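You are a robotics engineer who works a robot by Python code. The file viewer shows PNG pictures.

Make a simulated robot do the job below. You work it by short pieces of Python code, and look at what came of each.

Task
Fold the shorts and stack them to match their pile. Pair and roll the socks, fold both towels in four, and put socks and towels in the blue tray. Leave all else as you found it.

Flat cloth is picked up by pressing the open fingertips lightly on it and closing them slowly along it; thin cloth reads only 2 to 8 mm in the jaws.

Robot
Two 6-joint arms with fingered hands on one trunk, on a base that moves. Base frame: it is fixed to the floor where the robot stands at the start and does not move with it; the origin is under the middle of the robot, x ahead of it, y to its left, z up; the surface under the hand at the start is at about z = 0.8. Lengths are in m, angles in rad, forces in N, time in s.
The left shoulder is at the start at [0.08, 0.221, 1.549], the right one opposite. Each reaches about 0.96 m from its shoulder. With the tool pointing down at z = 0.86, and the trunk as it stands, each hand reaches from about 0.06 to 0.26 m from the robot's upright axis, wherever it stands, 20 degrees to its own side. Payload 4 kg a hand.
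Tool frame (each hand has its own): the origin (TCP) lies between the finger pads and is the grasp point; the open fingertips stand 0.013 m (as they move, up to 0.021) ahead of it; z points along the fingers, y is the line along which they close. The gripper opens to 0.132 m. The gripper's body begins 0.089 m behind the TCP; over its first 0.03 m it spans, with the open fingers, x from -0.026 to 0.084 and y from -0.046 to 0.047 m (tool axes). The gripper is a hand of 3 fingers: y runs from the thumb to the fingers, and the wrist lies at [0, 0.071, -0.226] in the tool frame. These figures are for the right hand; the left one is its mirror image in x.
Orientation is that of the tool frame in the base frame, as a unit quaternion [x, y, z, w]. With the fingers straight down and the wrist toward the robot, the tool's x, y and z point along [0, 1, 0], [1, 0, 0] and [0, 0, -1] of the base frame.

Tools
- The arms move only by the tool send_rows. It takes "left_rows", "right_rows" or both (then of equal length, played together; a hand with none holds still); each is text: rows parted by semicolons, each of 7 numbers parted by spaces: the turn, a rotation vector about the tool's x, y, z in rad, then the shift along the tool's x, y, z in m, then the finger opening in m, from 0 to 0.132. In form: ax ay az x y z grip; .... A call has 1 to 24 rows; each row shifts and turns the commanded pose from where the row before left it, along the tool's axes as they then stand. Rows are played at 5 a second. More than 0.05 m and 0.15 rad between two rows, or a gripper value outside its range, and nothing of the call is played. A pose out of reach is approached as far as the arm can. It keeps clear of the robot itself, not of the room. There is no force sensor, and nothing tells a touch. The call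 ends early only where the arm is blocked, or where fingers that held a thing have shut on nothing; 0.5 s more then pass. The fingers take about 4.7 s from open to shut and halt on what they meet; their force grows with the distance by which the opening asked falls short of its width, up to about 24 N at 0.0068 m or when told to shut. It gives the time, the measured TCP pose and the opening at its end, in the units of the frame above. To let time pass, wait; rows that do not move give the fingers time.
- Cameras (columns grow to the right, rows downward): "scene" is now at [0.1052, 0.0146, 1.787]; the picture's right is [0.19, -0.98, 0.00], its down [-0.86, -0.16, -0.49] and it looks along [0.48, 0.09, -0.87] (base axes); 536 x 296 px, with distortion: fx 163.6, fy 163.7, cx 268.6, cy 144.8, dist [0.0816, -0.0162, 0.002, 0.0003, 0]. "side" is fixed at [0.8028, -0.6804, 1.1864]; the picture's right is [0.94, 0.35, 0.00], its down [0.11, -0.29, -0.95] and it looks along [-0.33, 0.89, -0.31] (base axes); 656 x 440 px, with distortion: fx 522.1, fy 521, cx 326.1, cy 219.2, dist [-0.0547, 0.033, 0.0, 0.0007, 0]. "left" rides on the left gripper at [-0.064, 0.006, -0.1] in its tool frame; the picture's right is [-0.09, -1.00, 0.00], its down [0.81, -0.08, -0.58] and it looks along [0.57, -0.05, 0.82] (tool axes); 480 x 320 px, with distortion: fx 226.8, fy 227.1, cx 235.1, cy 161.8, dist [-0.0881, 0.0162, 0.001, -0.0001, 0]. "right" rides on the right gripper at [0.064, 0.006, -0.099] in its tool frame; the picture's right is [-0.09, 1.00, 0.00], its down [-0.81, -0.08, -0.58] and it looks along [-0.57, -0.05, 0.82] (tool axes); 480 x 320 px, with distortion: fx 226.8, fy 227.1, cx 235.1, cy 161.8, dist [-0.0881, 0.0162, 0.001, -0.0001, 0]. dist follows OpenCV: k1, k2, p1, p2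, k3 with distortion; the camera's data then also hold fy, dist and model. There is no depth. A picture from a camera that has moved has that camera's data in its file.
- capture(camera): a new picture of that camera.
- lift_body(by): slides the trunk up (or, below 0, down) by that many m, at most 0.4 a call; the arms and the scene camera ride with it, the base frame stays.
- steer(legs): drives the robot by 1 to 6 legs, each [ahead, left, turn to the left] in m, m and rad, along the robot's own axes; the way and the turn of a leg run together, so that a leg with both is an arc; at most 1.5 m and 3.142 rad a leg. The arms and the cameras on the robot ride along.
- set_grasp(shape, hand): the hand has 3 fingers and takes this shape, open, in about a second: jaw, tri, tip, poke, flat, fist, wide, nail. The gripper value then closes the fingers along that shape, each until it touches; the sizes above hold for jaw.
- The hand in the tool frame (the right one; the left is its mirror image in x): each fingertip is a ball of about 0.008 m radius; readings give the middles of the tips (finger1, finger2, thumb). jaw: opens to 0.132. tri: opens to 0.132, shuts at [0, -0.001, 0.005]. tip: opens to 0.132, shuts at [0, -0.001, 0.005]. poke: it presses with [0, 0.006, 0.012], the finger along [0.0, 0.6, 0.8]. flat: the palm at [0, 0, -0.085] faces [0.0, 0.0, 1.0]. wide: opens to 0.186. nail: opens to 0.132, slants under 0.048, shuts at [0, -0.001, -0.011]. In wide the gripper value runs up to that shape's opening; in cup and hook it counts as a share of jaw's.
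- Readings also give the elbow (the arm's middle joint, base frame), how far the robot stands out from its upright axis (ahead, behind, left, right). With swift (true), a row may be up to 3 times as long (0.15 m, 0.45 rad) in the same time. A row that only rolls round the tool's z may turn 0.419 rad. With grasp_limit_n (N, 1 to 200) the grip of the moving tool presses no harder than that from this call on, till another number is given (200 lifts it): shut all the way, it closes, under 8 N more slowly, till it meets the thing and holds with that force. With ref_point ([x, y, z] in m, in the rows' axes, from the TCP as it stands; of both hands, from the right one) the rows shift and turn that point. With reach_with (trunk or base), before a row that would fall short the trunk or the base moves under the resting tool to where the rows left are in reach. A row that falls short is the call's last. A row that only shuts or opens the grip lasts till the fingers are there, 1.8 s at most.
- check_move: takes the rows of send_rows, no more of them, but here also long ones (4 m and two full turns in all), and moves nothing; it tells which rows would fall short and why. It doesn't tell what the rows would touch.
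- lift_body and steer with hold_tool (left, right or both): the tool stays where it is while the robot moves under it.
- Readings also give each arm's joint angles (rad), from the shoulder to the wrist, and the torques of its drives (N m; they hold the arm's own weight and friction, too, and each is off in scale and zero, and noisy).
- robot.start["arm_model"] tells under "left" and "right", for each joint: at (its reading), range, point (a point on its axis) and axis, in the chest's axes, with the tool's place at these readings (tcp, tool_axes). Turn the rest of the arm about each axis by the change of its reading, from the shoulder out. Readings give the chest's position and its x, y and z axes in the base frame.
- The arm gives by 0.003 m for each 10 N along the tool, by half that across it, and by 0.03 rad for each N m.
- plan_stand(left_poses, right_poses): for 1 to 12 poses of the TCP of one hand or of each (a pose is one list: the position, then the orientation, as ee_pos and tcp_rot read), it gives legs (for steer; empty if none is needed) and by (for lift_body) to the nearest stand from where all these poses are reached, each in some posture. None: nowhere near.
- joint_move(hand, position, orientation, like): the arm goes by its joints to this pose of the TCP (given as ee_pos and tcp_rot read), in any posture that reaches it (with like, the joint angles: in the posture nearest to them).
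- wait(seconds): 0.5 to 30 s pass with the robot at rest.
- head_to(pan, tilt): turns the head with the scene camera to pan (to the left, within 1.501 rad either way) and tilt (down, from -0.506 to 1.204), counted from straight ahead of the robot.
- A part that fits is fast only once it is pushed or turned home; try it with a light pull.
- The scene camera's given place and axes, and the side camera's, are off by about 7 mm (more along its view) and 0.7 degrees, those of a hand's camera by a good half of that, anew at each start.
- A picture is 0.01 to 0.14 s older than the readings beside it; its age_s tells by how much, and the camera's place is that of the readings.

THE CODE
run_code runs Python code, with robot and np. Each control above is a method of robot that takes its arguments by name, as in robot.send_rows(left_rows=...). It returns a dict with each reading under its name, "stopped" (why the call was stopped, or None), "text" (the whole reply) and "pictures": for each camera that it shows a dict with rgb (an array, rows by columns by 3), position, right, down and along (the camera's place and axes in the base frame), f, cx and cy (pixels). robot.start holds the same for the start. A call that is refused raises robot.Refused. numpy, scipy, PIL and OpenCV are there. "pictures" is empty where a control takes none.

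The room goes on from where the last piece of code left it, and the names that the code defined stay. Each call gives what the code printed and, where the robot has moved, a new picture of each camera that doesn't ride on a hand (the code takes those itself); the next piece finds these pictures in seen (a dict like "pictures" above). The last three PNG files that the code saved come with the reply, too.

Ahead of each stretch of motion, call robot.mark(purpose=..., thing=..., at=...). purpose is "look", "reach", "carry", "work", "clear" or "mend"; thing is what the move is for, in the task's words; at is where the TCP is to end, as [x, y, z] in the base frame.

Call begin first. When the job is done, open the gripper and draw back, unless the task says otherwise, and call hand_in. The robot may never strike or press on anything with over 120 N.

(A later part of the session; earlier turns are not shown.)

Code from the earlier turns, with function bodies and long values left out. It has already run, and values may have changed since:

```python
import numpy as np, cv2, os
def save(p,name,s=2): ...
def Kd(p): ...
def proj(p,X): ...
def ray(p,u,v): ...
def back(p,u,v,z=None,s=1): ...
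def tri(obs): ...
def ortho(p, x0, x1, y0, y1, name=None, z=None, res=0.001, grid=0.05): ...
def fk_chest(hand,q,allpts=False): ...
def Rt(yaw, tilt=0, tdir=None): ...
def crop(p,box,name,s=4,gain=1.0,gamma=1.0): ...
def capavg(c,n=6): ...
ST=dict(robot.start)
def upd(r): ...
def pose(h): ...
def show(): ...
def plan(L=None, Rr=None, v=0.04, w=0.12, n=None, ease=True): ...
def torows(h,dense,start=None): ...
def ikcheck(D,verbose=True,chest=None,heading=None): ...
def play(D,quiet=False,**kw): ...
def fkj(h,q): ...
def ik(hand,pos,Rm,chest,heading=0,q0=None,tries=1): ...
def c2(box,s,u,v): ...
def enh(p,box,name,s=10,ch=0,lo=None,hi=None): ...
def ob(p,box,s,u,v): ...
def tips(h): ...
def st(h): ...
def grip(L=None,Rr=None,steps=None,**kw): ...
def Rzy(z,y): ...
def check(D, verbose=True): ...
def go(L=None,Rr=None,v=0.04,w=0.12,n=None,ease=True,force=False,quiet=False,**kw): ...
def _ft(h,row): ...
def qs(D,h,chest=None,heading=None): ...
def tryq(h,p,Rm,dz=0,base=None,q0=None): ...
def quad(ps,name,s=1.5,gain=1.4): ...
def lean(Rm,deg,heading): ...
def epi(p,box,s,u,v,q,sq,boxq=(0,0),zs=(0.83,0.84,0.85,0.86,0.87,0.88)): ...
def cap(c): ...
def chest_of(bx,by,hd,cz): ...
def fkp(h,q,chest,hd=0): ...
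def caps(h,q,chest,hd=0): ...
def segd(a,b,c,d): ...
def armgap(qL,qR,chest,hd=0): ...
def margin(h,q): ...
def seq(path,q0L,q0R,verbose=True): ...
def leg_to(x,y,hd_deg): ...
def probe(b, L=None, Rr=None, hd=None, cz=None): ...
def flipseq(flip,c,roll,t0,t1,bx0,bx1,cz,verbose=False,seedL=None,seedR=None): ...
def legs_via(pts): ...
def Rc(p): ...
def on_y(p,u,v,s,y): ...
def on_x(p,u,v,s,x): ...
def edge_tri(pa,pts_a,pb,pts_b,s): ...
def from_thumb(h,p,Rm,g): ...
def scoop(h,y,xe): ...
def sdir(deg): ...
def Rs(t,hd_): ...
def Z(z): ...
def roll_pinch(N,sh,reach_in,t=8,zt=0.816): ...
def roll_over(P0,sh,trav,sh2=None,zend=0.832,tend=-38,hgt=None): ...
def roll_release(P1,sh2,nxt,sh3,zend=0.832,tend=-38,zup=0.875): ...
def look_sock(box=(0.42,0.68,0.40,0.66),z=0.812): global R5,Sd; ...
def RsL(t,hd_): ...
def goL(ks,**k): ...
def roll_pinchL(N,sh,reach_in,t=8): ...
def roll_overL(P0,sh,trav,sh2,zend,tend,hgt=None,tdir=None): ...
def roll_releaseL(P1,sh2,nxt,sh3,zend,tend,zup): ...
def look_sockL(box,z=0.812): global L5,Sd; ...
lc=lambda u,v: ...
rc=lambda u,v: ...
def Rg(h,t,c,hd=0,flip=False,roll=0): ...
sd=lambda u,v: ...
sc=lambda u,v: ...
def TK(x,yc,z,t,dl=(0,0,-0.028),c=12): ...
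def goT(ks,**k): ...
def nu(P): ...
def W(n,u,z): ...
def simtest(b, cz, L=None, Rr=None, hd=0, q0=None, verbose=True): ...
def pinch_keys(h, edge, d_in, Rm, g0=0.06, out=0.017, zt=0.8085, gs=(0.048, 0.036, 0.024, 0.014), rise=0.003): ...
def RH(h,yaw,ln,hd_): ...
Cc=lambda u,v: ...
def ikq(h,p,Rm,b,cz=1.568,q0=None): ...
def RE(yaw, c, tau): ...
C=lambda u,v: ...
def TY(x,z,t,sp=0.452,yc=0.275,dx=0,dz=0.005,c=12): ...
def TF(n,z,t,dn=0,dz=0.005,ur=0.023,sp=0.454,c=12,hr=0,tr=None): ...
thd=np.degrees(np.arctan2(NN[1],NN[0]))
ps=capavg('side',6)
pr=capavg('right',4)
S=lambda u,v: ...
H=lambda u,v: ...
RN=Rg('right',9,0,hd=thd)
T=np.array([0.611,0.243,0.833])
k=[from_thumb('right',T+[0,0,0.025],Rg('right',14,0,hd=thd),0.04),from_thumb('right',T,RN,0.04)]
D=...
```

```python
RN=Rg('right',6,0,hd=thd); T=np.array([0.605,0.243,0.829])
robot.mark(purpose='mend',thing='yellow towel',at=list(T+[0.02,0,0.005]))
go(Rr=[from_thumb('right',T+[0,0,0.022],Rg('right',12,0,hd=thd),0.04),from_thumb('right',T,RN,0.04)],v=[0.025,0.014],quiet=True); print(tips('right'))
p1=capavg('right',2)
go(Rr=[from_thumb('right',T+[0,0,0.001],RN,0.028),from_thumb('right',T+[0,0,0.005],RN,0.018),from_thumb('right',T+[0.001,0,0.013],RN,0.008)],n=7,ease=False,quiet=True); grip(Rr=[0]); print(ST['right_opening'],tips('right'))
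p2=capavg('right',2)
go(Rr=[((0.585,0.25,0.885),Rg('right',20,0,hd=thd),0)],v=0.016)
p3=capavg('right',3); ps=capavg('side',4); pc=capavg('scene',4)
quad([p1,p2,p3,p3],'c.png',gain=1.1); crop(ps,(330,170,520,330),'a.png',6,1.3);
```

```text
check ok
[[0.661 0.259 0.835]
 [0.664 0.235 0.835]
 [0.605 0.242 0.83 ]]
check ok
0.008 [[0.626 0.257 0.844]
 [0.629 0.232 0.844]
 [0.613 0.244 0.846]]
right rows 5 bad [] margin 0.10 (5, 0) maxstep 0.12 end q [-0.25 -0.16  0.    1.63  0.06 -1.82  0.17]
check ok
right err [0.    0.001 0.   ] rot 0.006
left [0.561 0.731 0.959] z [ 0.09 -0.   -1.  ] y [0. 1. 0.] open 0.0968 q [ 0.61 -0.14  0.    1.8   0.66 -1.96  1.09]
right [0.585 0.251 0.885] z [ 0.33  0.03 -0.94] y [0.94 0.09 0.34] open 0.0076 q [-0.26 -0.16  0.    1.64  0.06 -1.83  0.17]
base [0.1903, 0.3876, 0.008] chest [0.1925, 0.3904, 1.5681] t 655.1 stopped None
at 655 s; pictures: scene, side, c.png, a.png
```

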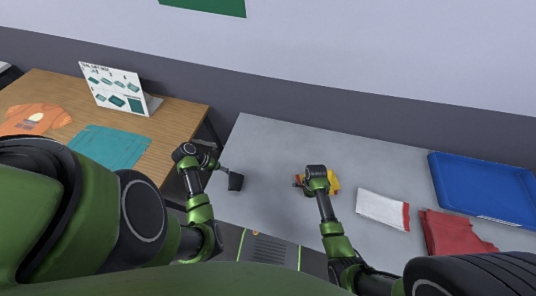

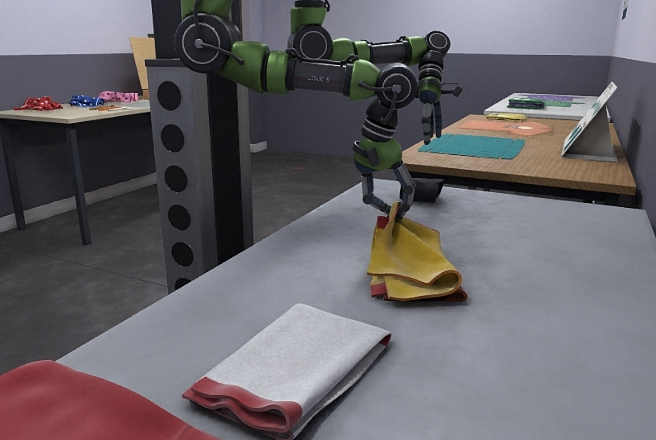

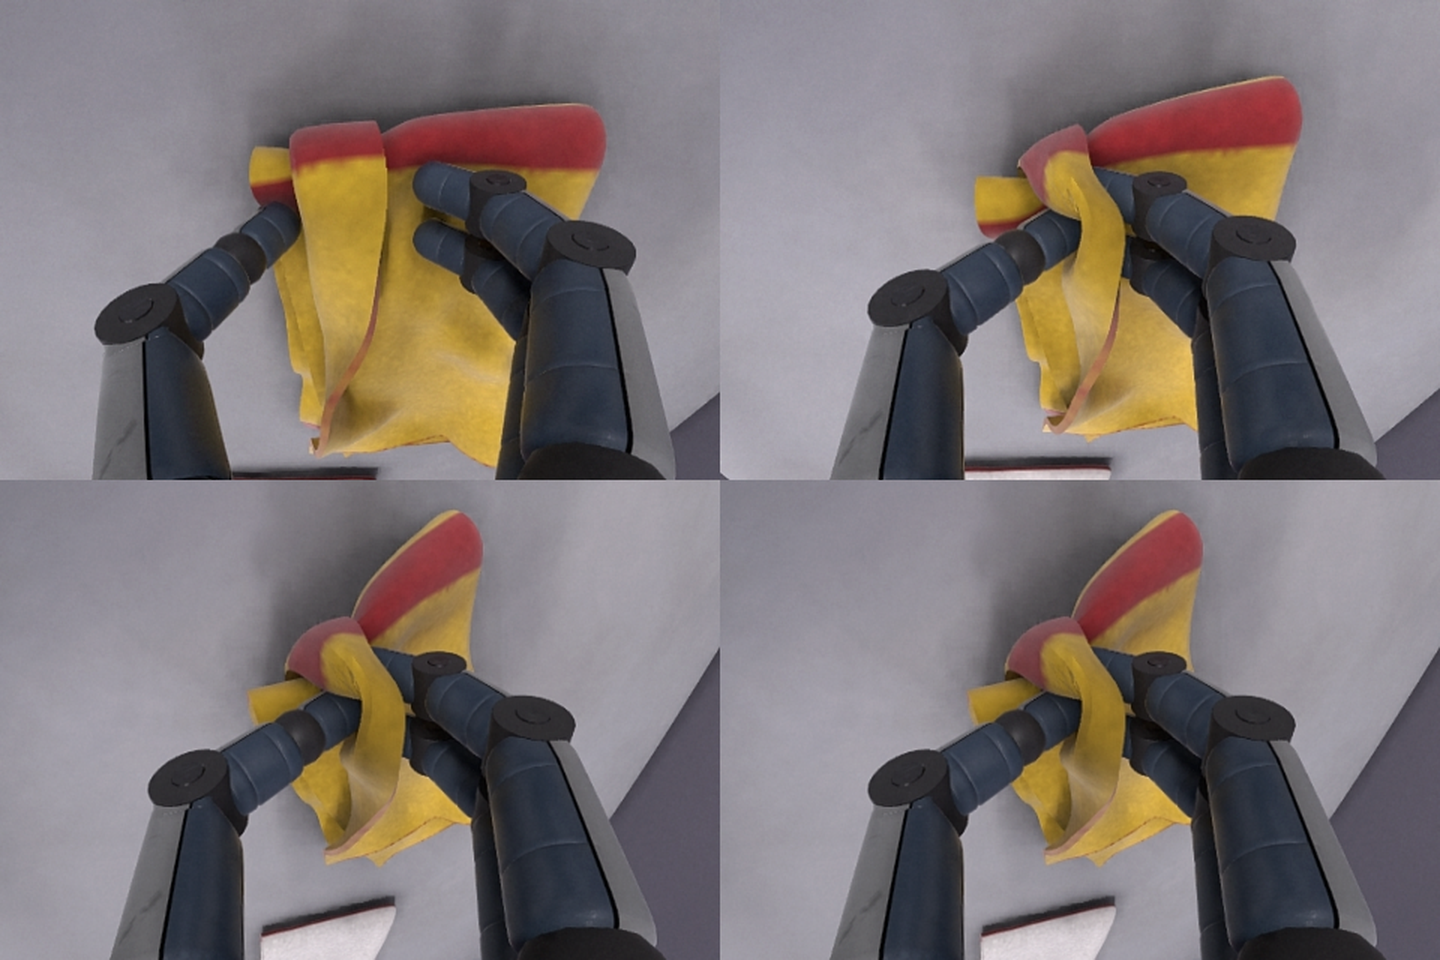

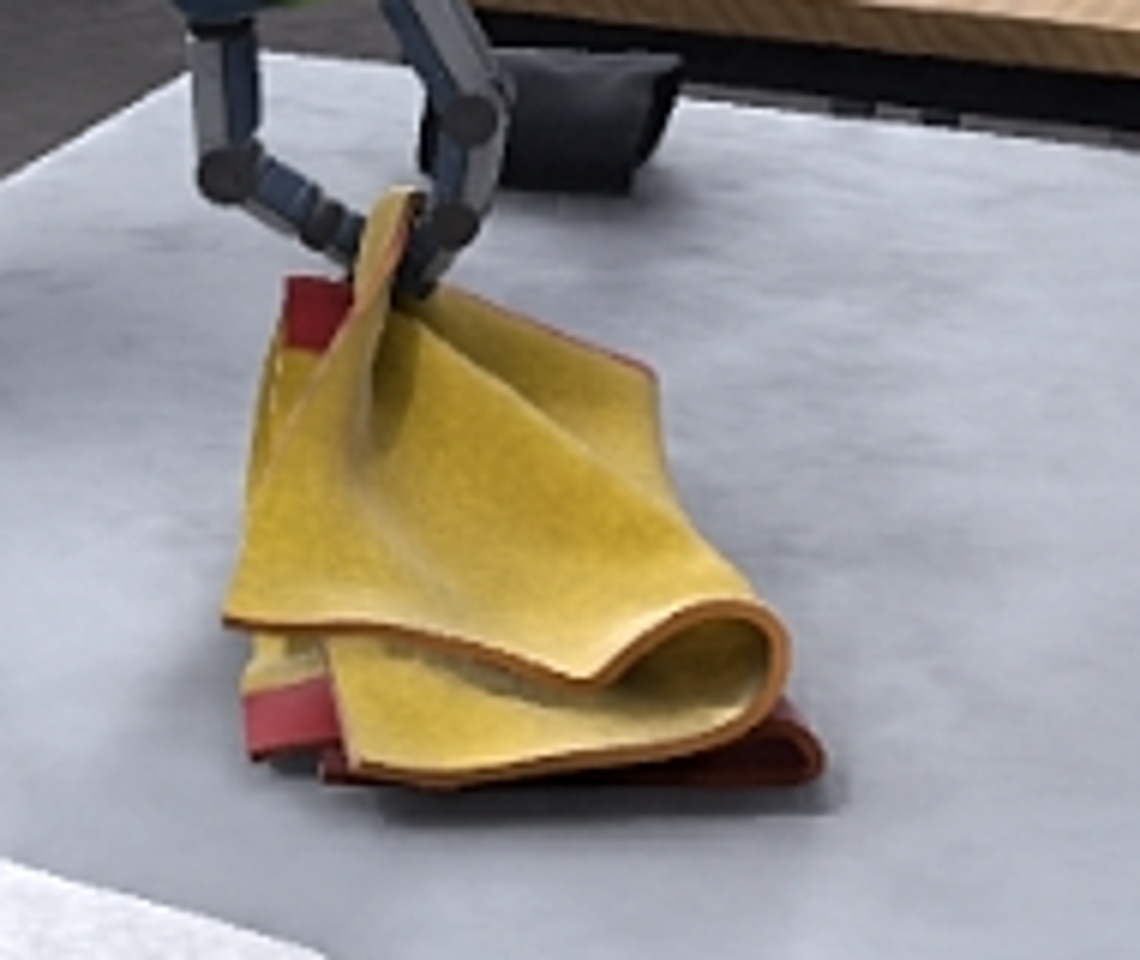

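```python
pr=p3
S=lambda u,v:(ps,u/6+330,v/6+170,1); H=lambda u,v:(pr,u/1.5,(v-480)/1.5,1)
print('nose far',tri([S(655,372),H(470,520)]))
print('nose mid',tri([S(500,305),H(365,605)]))
for z in (0.82,0.835): print([back(pr,u/1.5,(v-480)/1.5,z) for u,v in ((455,512),(480,560),(440,590),(465,650))])
ortho(pc,0.5,0.85,-0.08,0.4,'b.png',res=0.0005,z=0.82); crop(pr,(130,0,360,270),'a.png',4,1.2)
print(tips('right'))
```

```text
nose far (array([0.659, 0.308, 0.832]), [0.0007, 0.0007])
nose mid (array([0.605, 0.28 , 0.856]), [0.006, 0.006])
[array([0.659, 0.311, 0.82 ]), array([0.679, 0.288, 0.82 ]), array([0.656, 0.274, 0.82 ]), array([0.679, 0.237, 0.82 ])]
[array([0.649, 0.311, 0.835]), array([0.667, 0.291, 0.835]), array([0.646, 0.278, 0.835]), array([0.667, 0.244, 0.835])]
[[0.593 0.264 0.884]
 [0.596 0.239 0.885]
 [0.58  0.251 0.883]]
at 655 s; pictures: b.png, a.png
```

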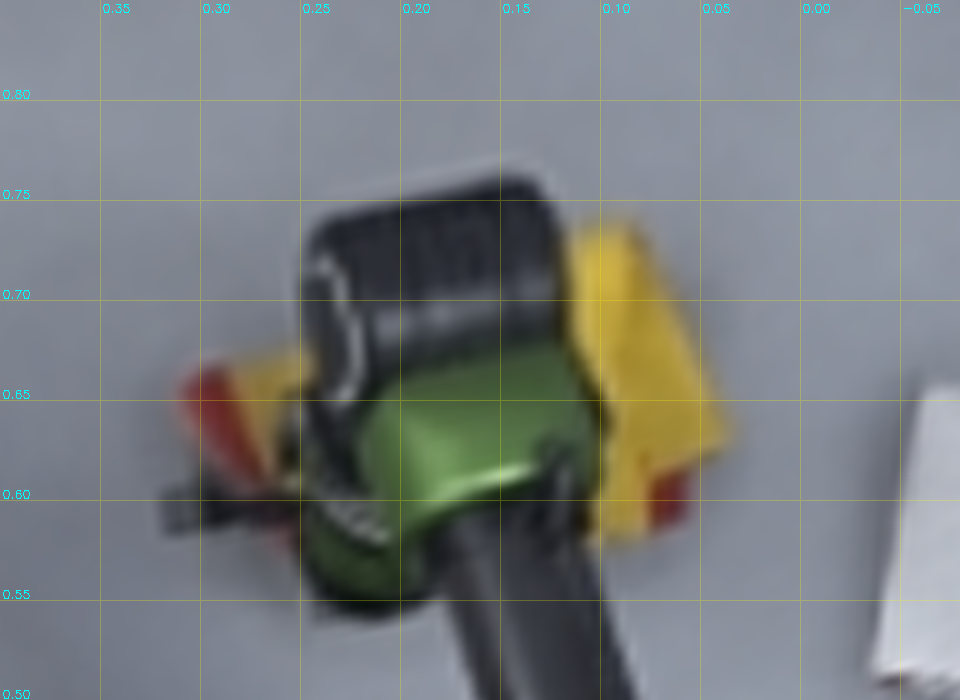

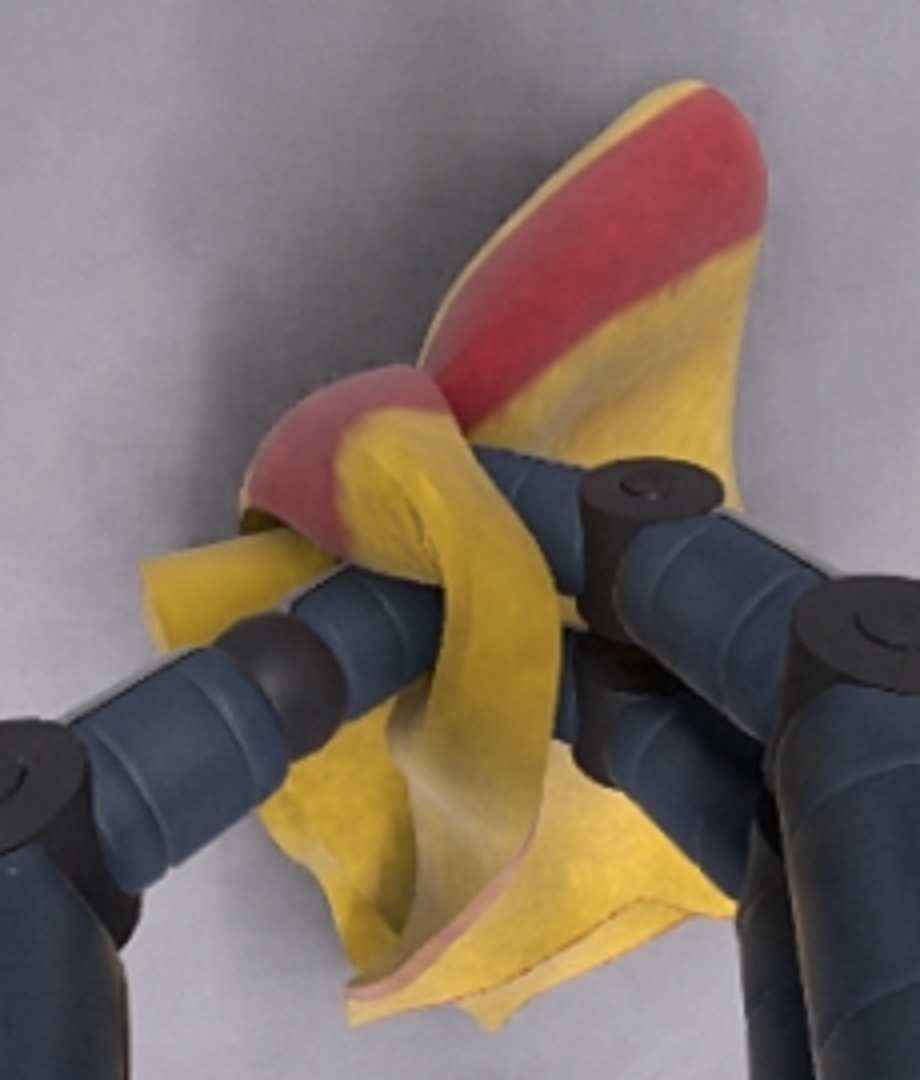

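```python
RP=lean(RsL(-22,90),6,0)
robot.mark(purpose='mend',thing='yellow towel',at=[0.657,0.286,0.826])
D=plan(L=[((0.62,0.52,0.935),lean(RsL(-12,90),6,0),0.03),((0.657,0.32,0.875),RP,0.0),((0.657,0.287,0.842),RP,0.0),((0.657,0.284,0.825),RP,0.0)],v=[0.045,0.04,0.02,0.01]); ikcheck(D); ok=check(D)
if ok:
    play(D); print(tips('left'))
    pr=capavg('right',3); pl=capavg('left',3); ps=capavg('side',4)
    quad([pl,pr],'c.png',gain=1.1); crop(ps,(330,150,520,330),'a.png',5.5,1.3);
```

```text
left rows 16 bad [] margin 0.08 (5, 0) maxstep 0.12 end q [-0.45  0.28  0.    0.73  1.35 -0.92  1.1 ]
check ok
left err [ 0.001 -0.     0.001] rot 0.005
left [0.658 0.284 0.826] z [ 0.09 -0.38 -0.92] y [ 0.03  0.93 -0.37] open 0.0 q [-0.45  0.26  0.    0.78  1.34 -0.92  1.13]
right [0.585 0.25  0.885] z [ 0.34  0.03 -0.94] y [0.94 0.09 0.34] open 0.0076 q [-0.26 -0.16  0.    1.64  0.06 -1.82  0.17]
base [0.1903, 0.3876, 0.008] chest [0.1933, 0.3895, 1.5681] t 658.9 stopped None
[[0.67  0.285 0.823]
 [0.646 0.283 0.822]
 [0.658 0.283 0.826]]
at 659 s; pictures: scene, side, c.png, a.png
```

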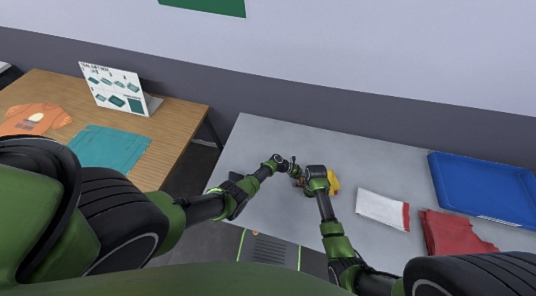

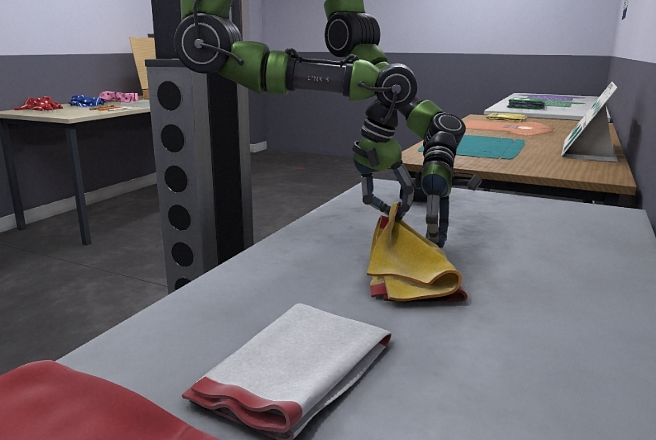

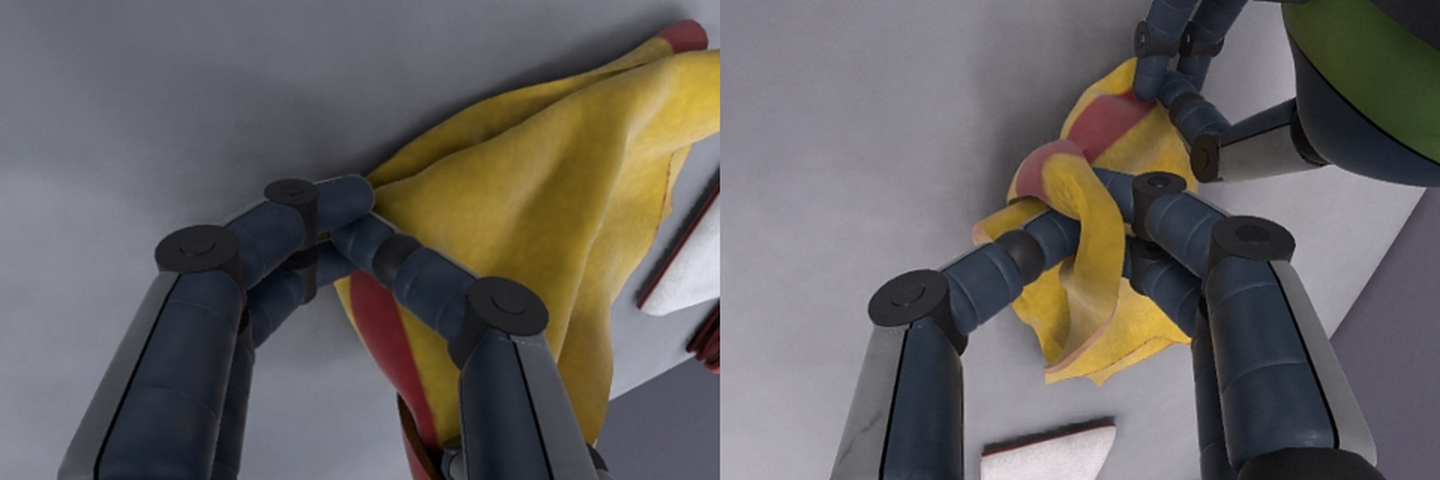

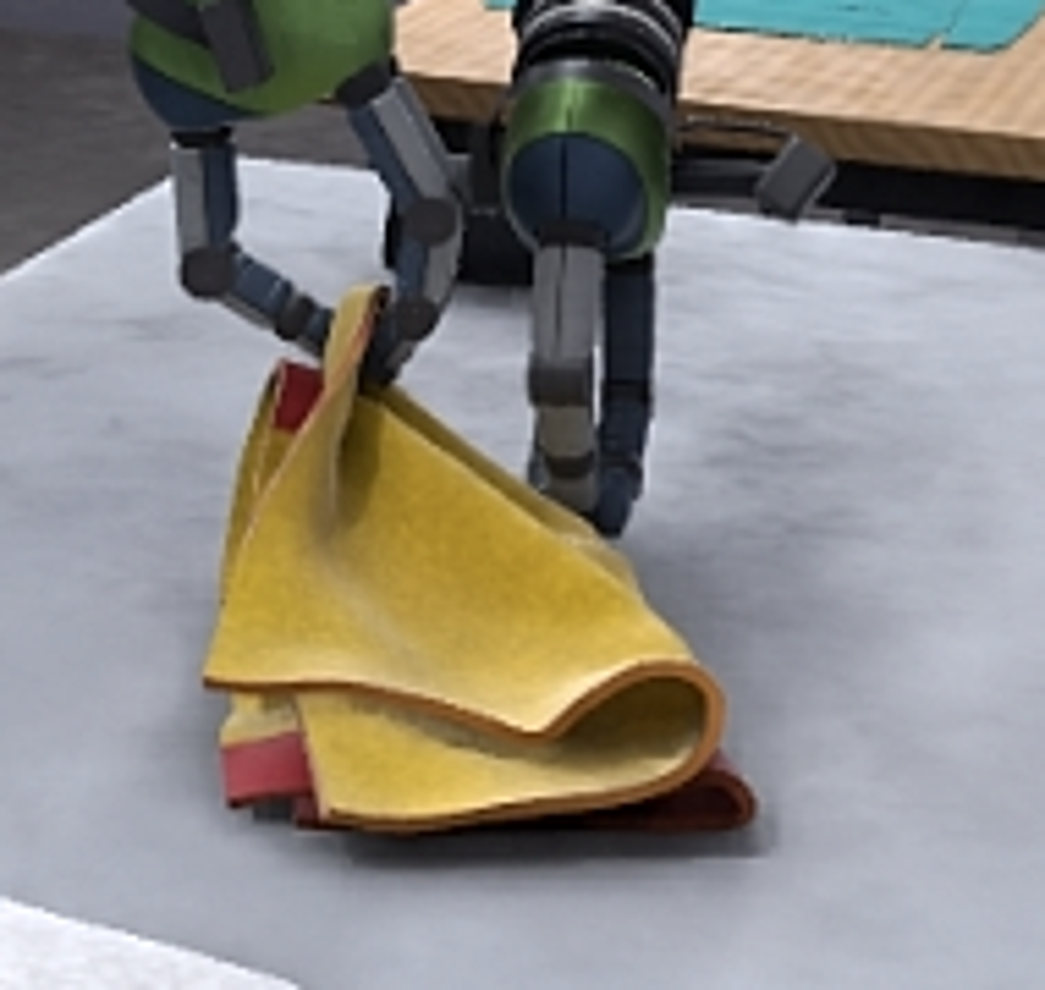

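```python
robot.mark(purpose='mend',thing='yellow towel',at=[0.562,0.256,0.89])
go(L=[((0.657,0.284,0.8195),RP,0.0)],v=0.01,quiet=True); print(pose('left')[0])
D=plan(Rr=[((0.575,0.253,0.888),Rg('right',30,0,hd=thd),0),((0.563,0.257,0.892),Rg('right',40,0,hd=thd),0)],v=0.006,w=0.06); ikcheck(D); ok=check(D)
play(D,grasp_limit_n=2)
pr=capavg('right',3); pl=capavg('left',3); ps=capavg('side',4)
quad([pl,pr],'c.png',gain=1.1); crop(ps,(310,150,500,330),'a.png',5.5,1.3);
```

```text
check ok
[0.657 0.284 0.822]
right rows 7 bad [] margin 0.21 (5, 0) maxstep 0.08 end q [-0.37 -0.4   0.    1.79  0.   -1.39  0.28]
check ok
right err [-0.001  0.     0.   ] rot 0.006
left [0.658 0.284 0.822] z [ 0.09 -0.38 -0.92] y [ 0.04  0.93 -0.38] open 0.0 q [-0.45  0.28  0.    0.73  1.36 -0.92  1.09]
right [0.562 0.257 0.892] z [ 0.64  0.06 -0.76] y [0.76 0.07 0.65] open 0.0032 q [-0.38 -0.41  0.    1.8   0.   -1.38  0.28]
base [0.1903, 0.3876, 0.008] chest [0.1918, 0.3896, 1.5681] t 662.3 stopped None
at 662 s; pictures: scene, side, c.png, a.png
```

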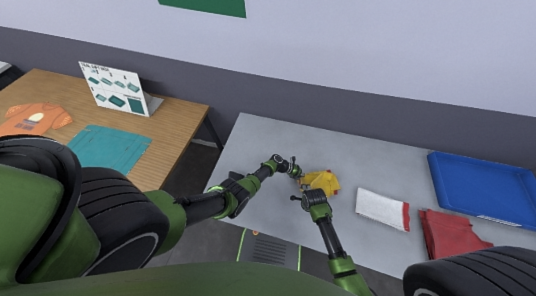

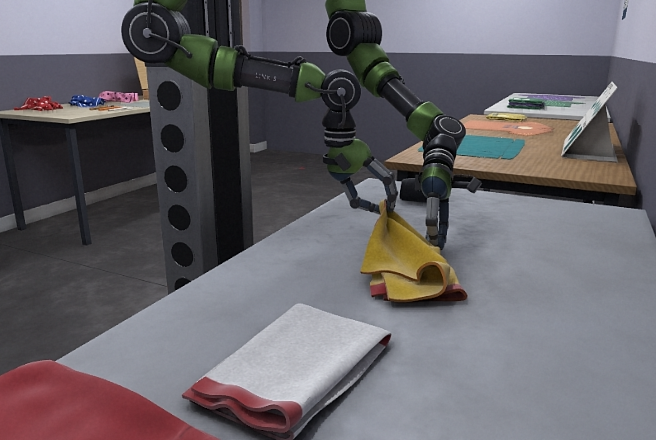

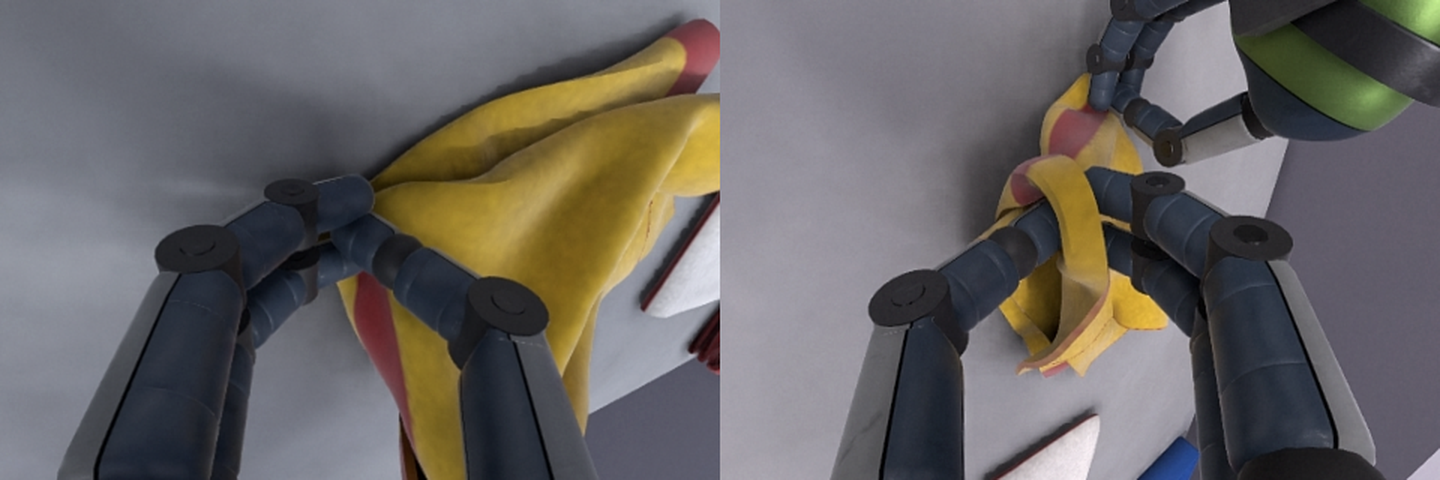

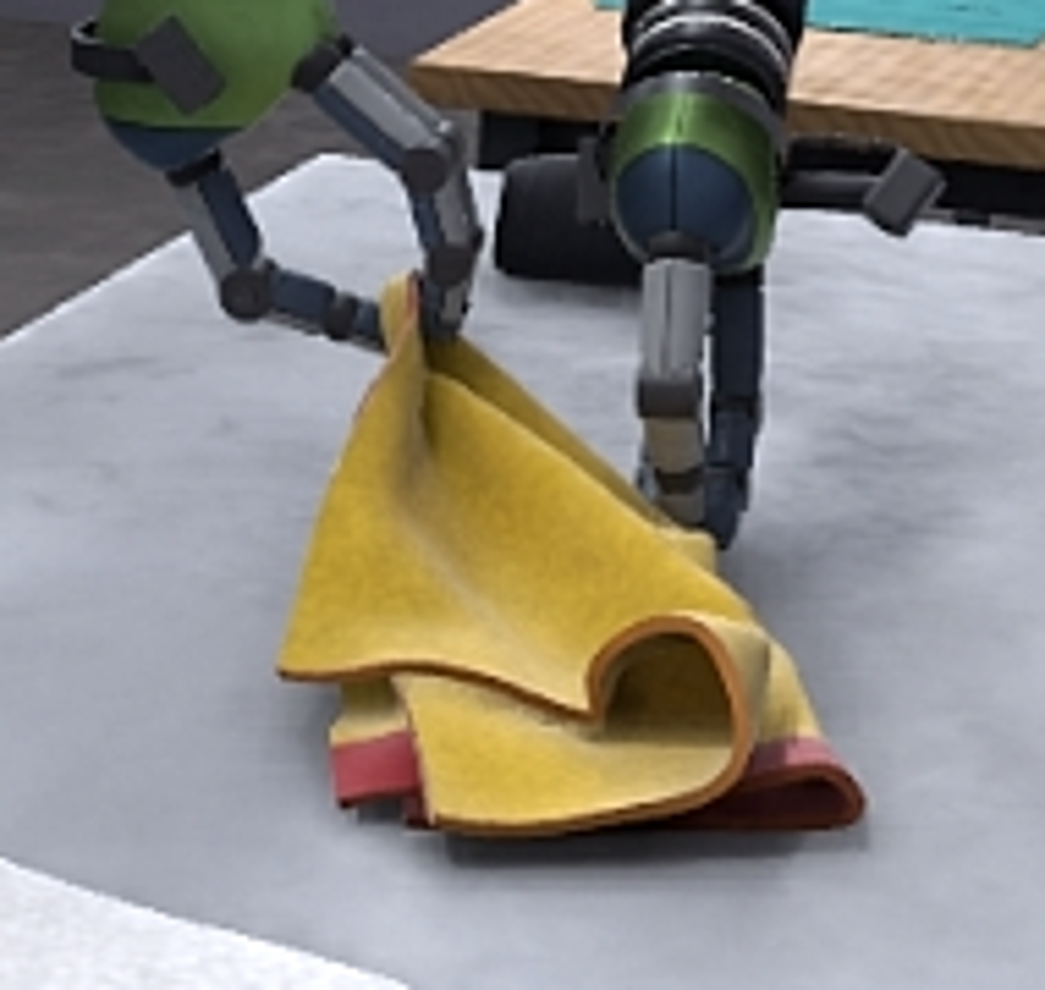

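```python
robot.mark(purpose='mend',thing='yellow towel',at=[0.54,0.253,0.886])
D=plan(Rr=[((0.54,0.253,0.886),Rg('right',48,0,hd=thd+4),0)],v=0.005,w=0.06); ikcheck(D); ok=check(D)
play(D,grasp_limit_n=2)
pr=capavg('right',3); pl=capavg('left',3); ps=capavg('side',4)
quad([pl,pr],'c.png',gain=1.1); crop(ps,(300,150,490,330),'a.png',5.5,1.3); crop(pr,(130,20,360,270),'b.png',4,1.2);
```

```text
right rows 6 bad [] margin 0.64 (1, 5) maxstep 0.05 end q [-0.4  -0.52  0.    1.8  -0.04 -1.15  0.25]
check ok
right err [ 0.     0.001 -0.001] rot 0.009
left [0.657 0.284 0.822] z [ 0.09 -0.38 -0.92] y [ 0.04  0.93 -0.38] open 0.0 q [-0.45  0.28  0.    0.73  1.36 -0.92  1.09]
right [0.54  0.254 0.885] z [ 0.73  0.12 -0.67] y [0.66 0.11 0.74] open 0.0032 q [-0.41 -0.52  0.    1.8  -0.04 -1.16  0.26]
base [0.1904, 0.3876, 0.008] chest [0.1918, 0.3895, 1.5681] t 663.9 stopped None
at 664 s; pictures: scene, side, c.png, a.png, b.png
```

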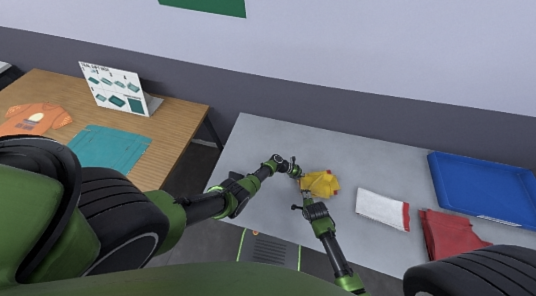

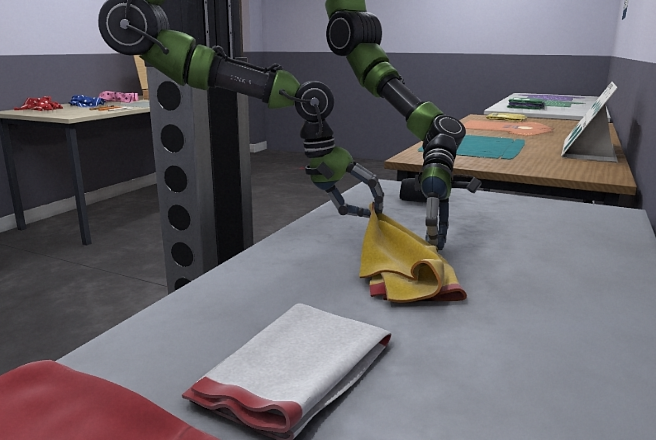

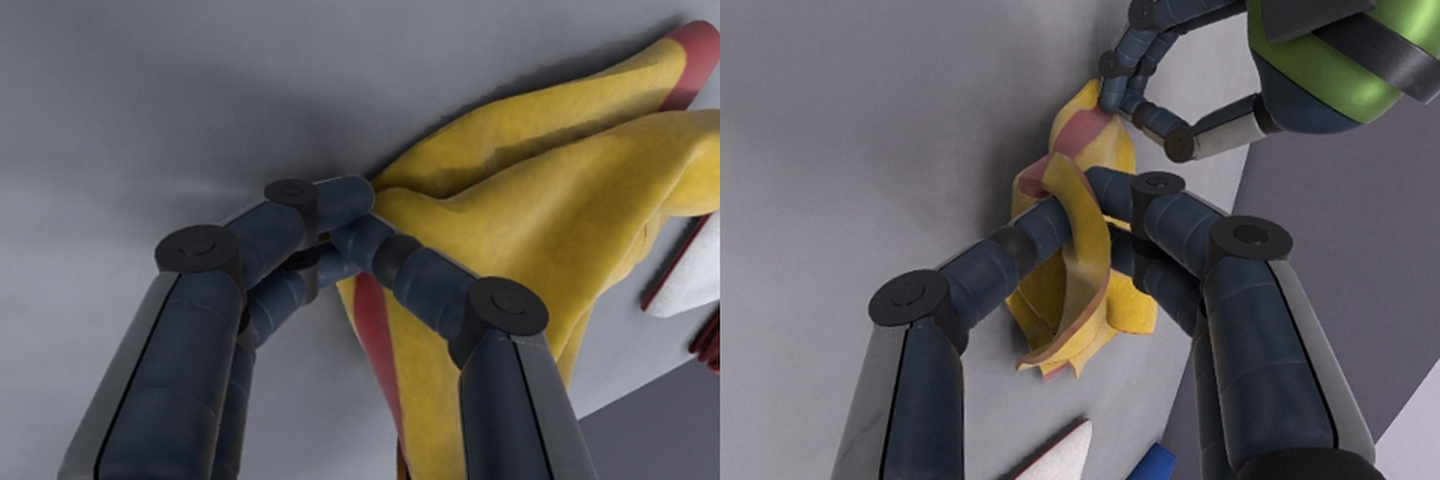

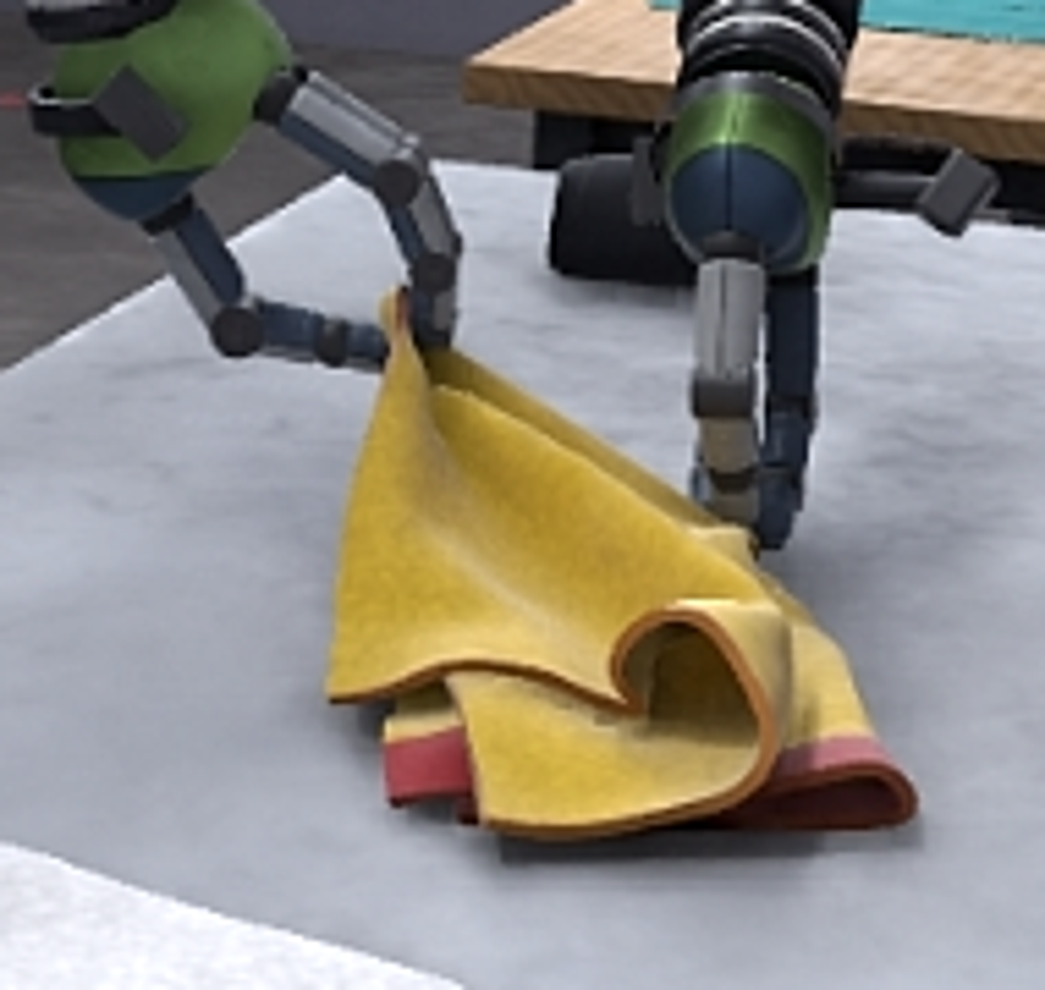

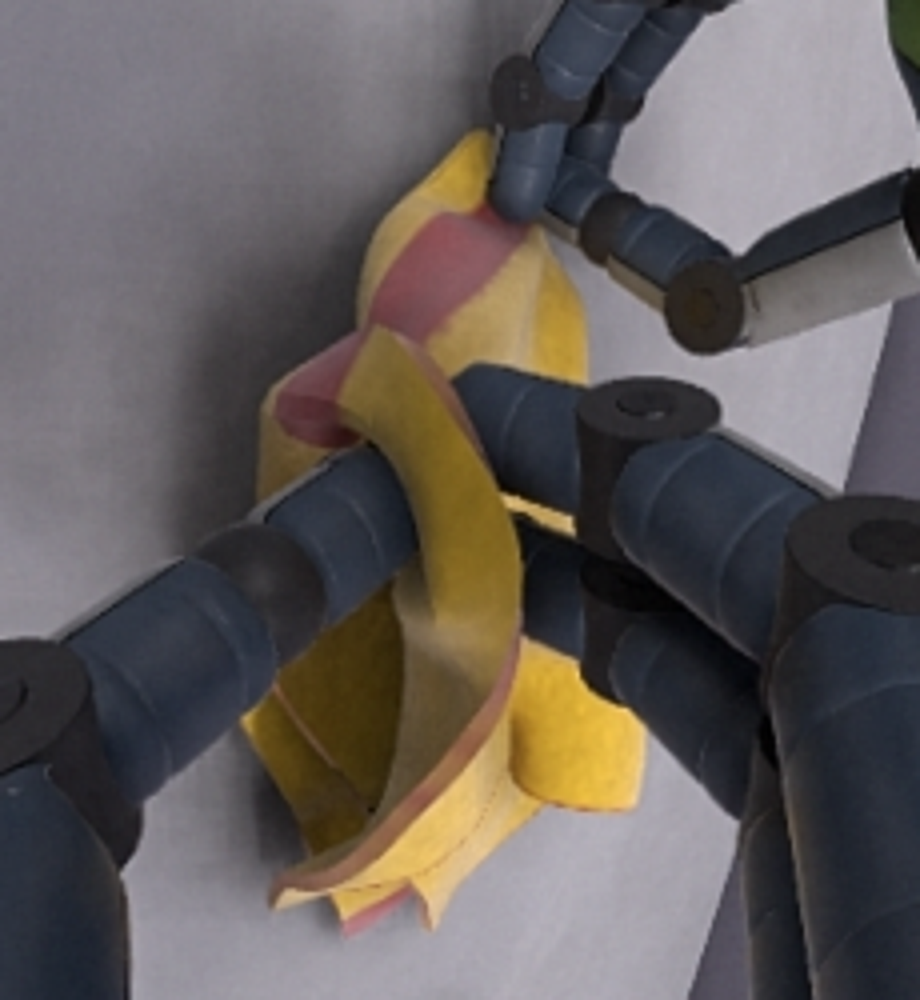

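```python
robot.mark(purpose='mend',thing='yellow towel',at=[0.526,0.268,0.878])
D=plan(Rr=[((0.526,0.268,0.878),Rg('right',52,0,hd=thd+4),0)],v=0.005,w=0.06); ikcheck(D); ok=check(D)
play(D,grasp_limit_n=2)
pr=capavg('right',3); pl=capavg('left',3); ps=capavg('side',4)
quad([pl,pr],'c.png',gain=1.1); crop(ps,(300,150,490,330),'a.png',5.5,1.3); crop(pr,(130,20,360,270),'b.png',4,1.2);
```

```text
right rows 6 bad [] margin 0.61 (1, 5) maxstep 0.04 end q [-0.55 -0.54  0.    1.76 -0.09 -1.02  0.44]
check ok
right err [ 0.    -0.001  0.001] rot 0.005
left [0.657 0.284 0.821] z [ 0.09 -0.38 -0.92] y [ 0.04  0.93 -0.38] open 0.0 q [-0.45  0.28  0.    0.73  1.36 -0.92  1.09]
right [0.526 0.267 0.879] z [ 0.78  0.13 -0.62] y [0.61 0.1  0.79] open 0.0036 q [-0.56 -0.55  0.    1.76 -0.09 -1.02  0.43]
base [0.1903, 0.3876, 0.008] chest [0.1917, 0.3894, 1.5681] t 665.4 stopped None
at 665 s; pictures: scene, side, c.png, a.png, b.png
```

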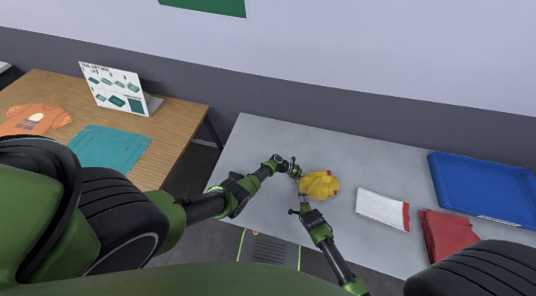

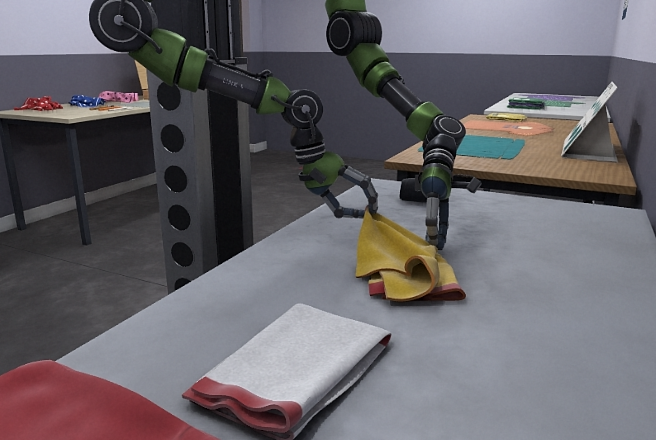

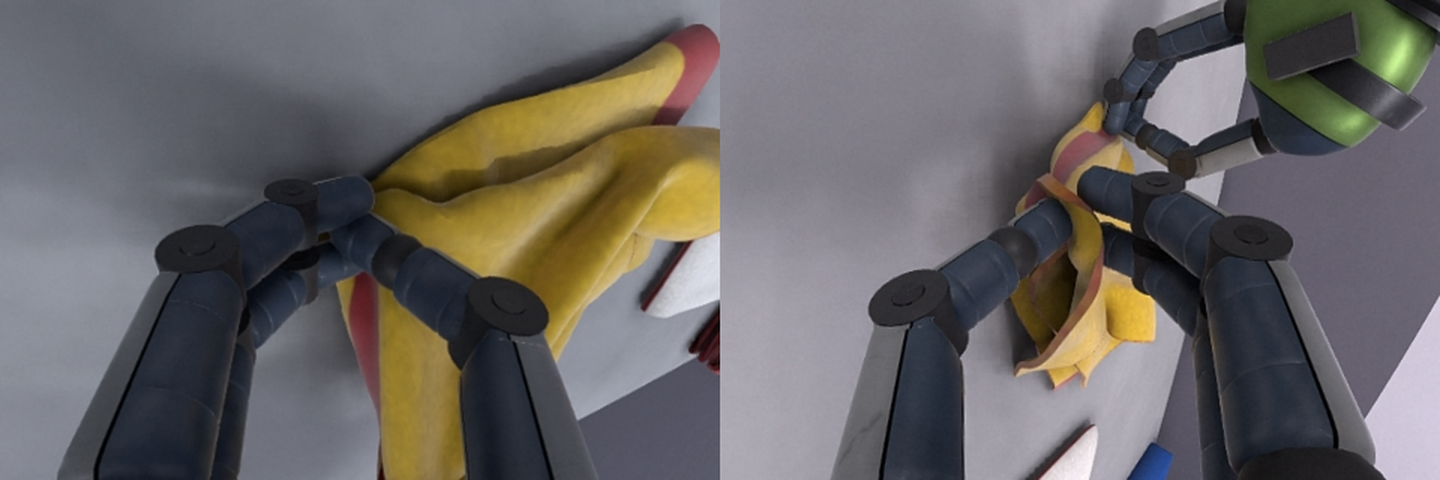

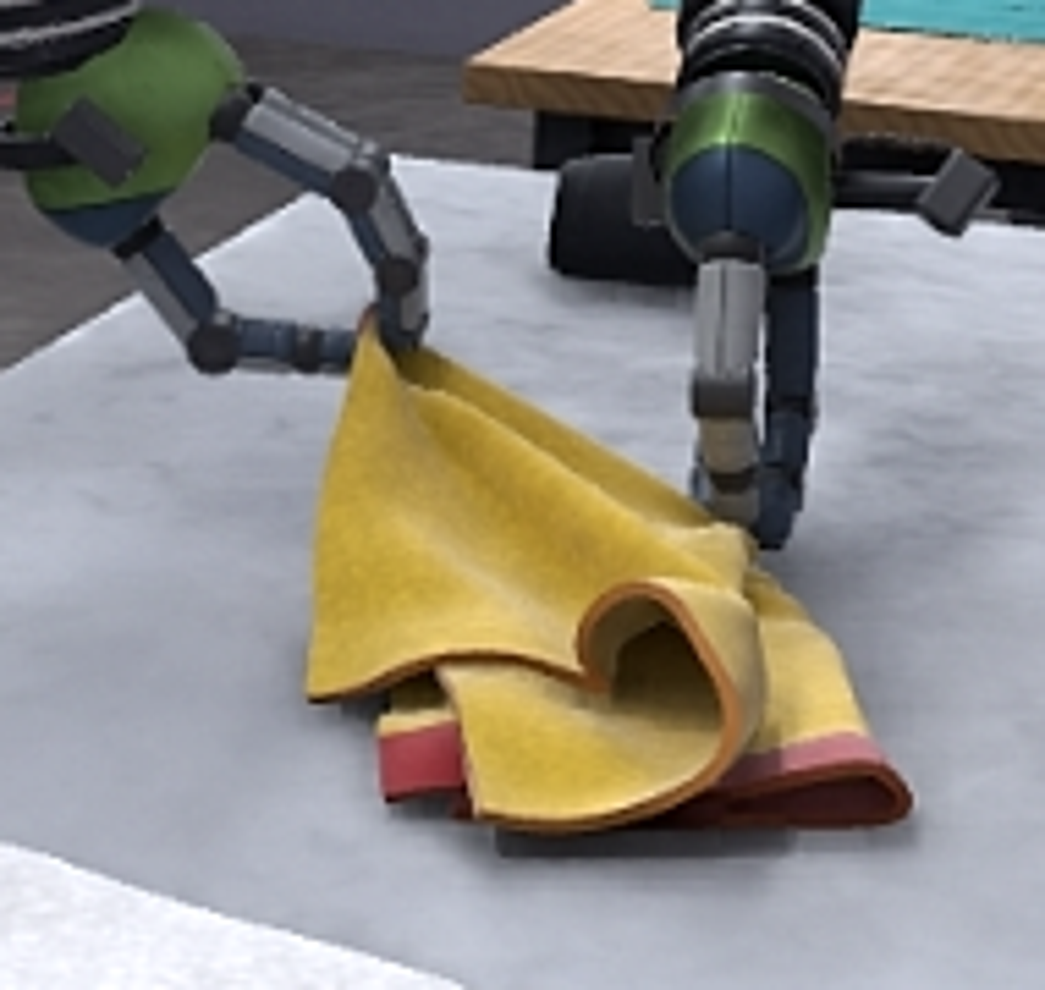

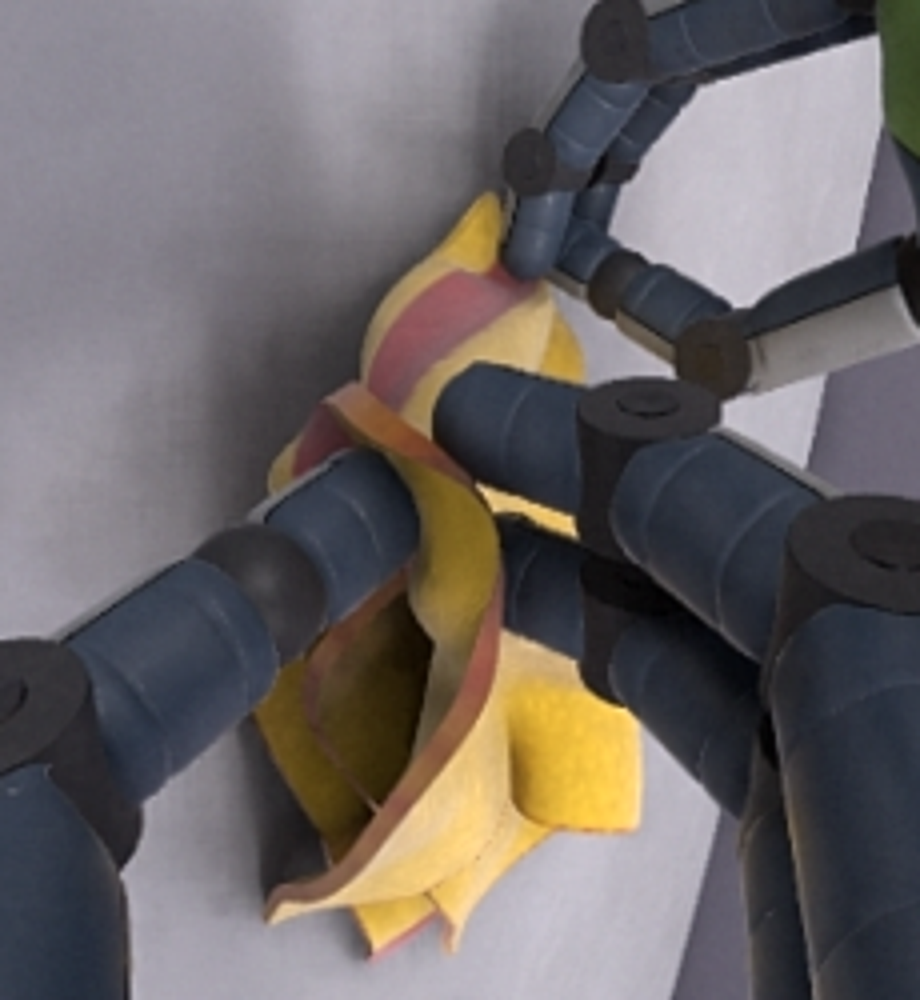

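```python
pc=capavg('scene',14); crop(pc,(280,160,350,215),'a.png',15,1.15)
pr=capavg('right',8); crop(pr,(180,85,280,205),'b.png',9,1.6,0.8)
pl=capavg('left',6); crop(pl,(200,160,320,320),'c.png',6,1.7,0.8)
```

```text
at 665 s; pictures: a.png, b.png, c.png
```

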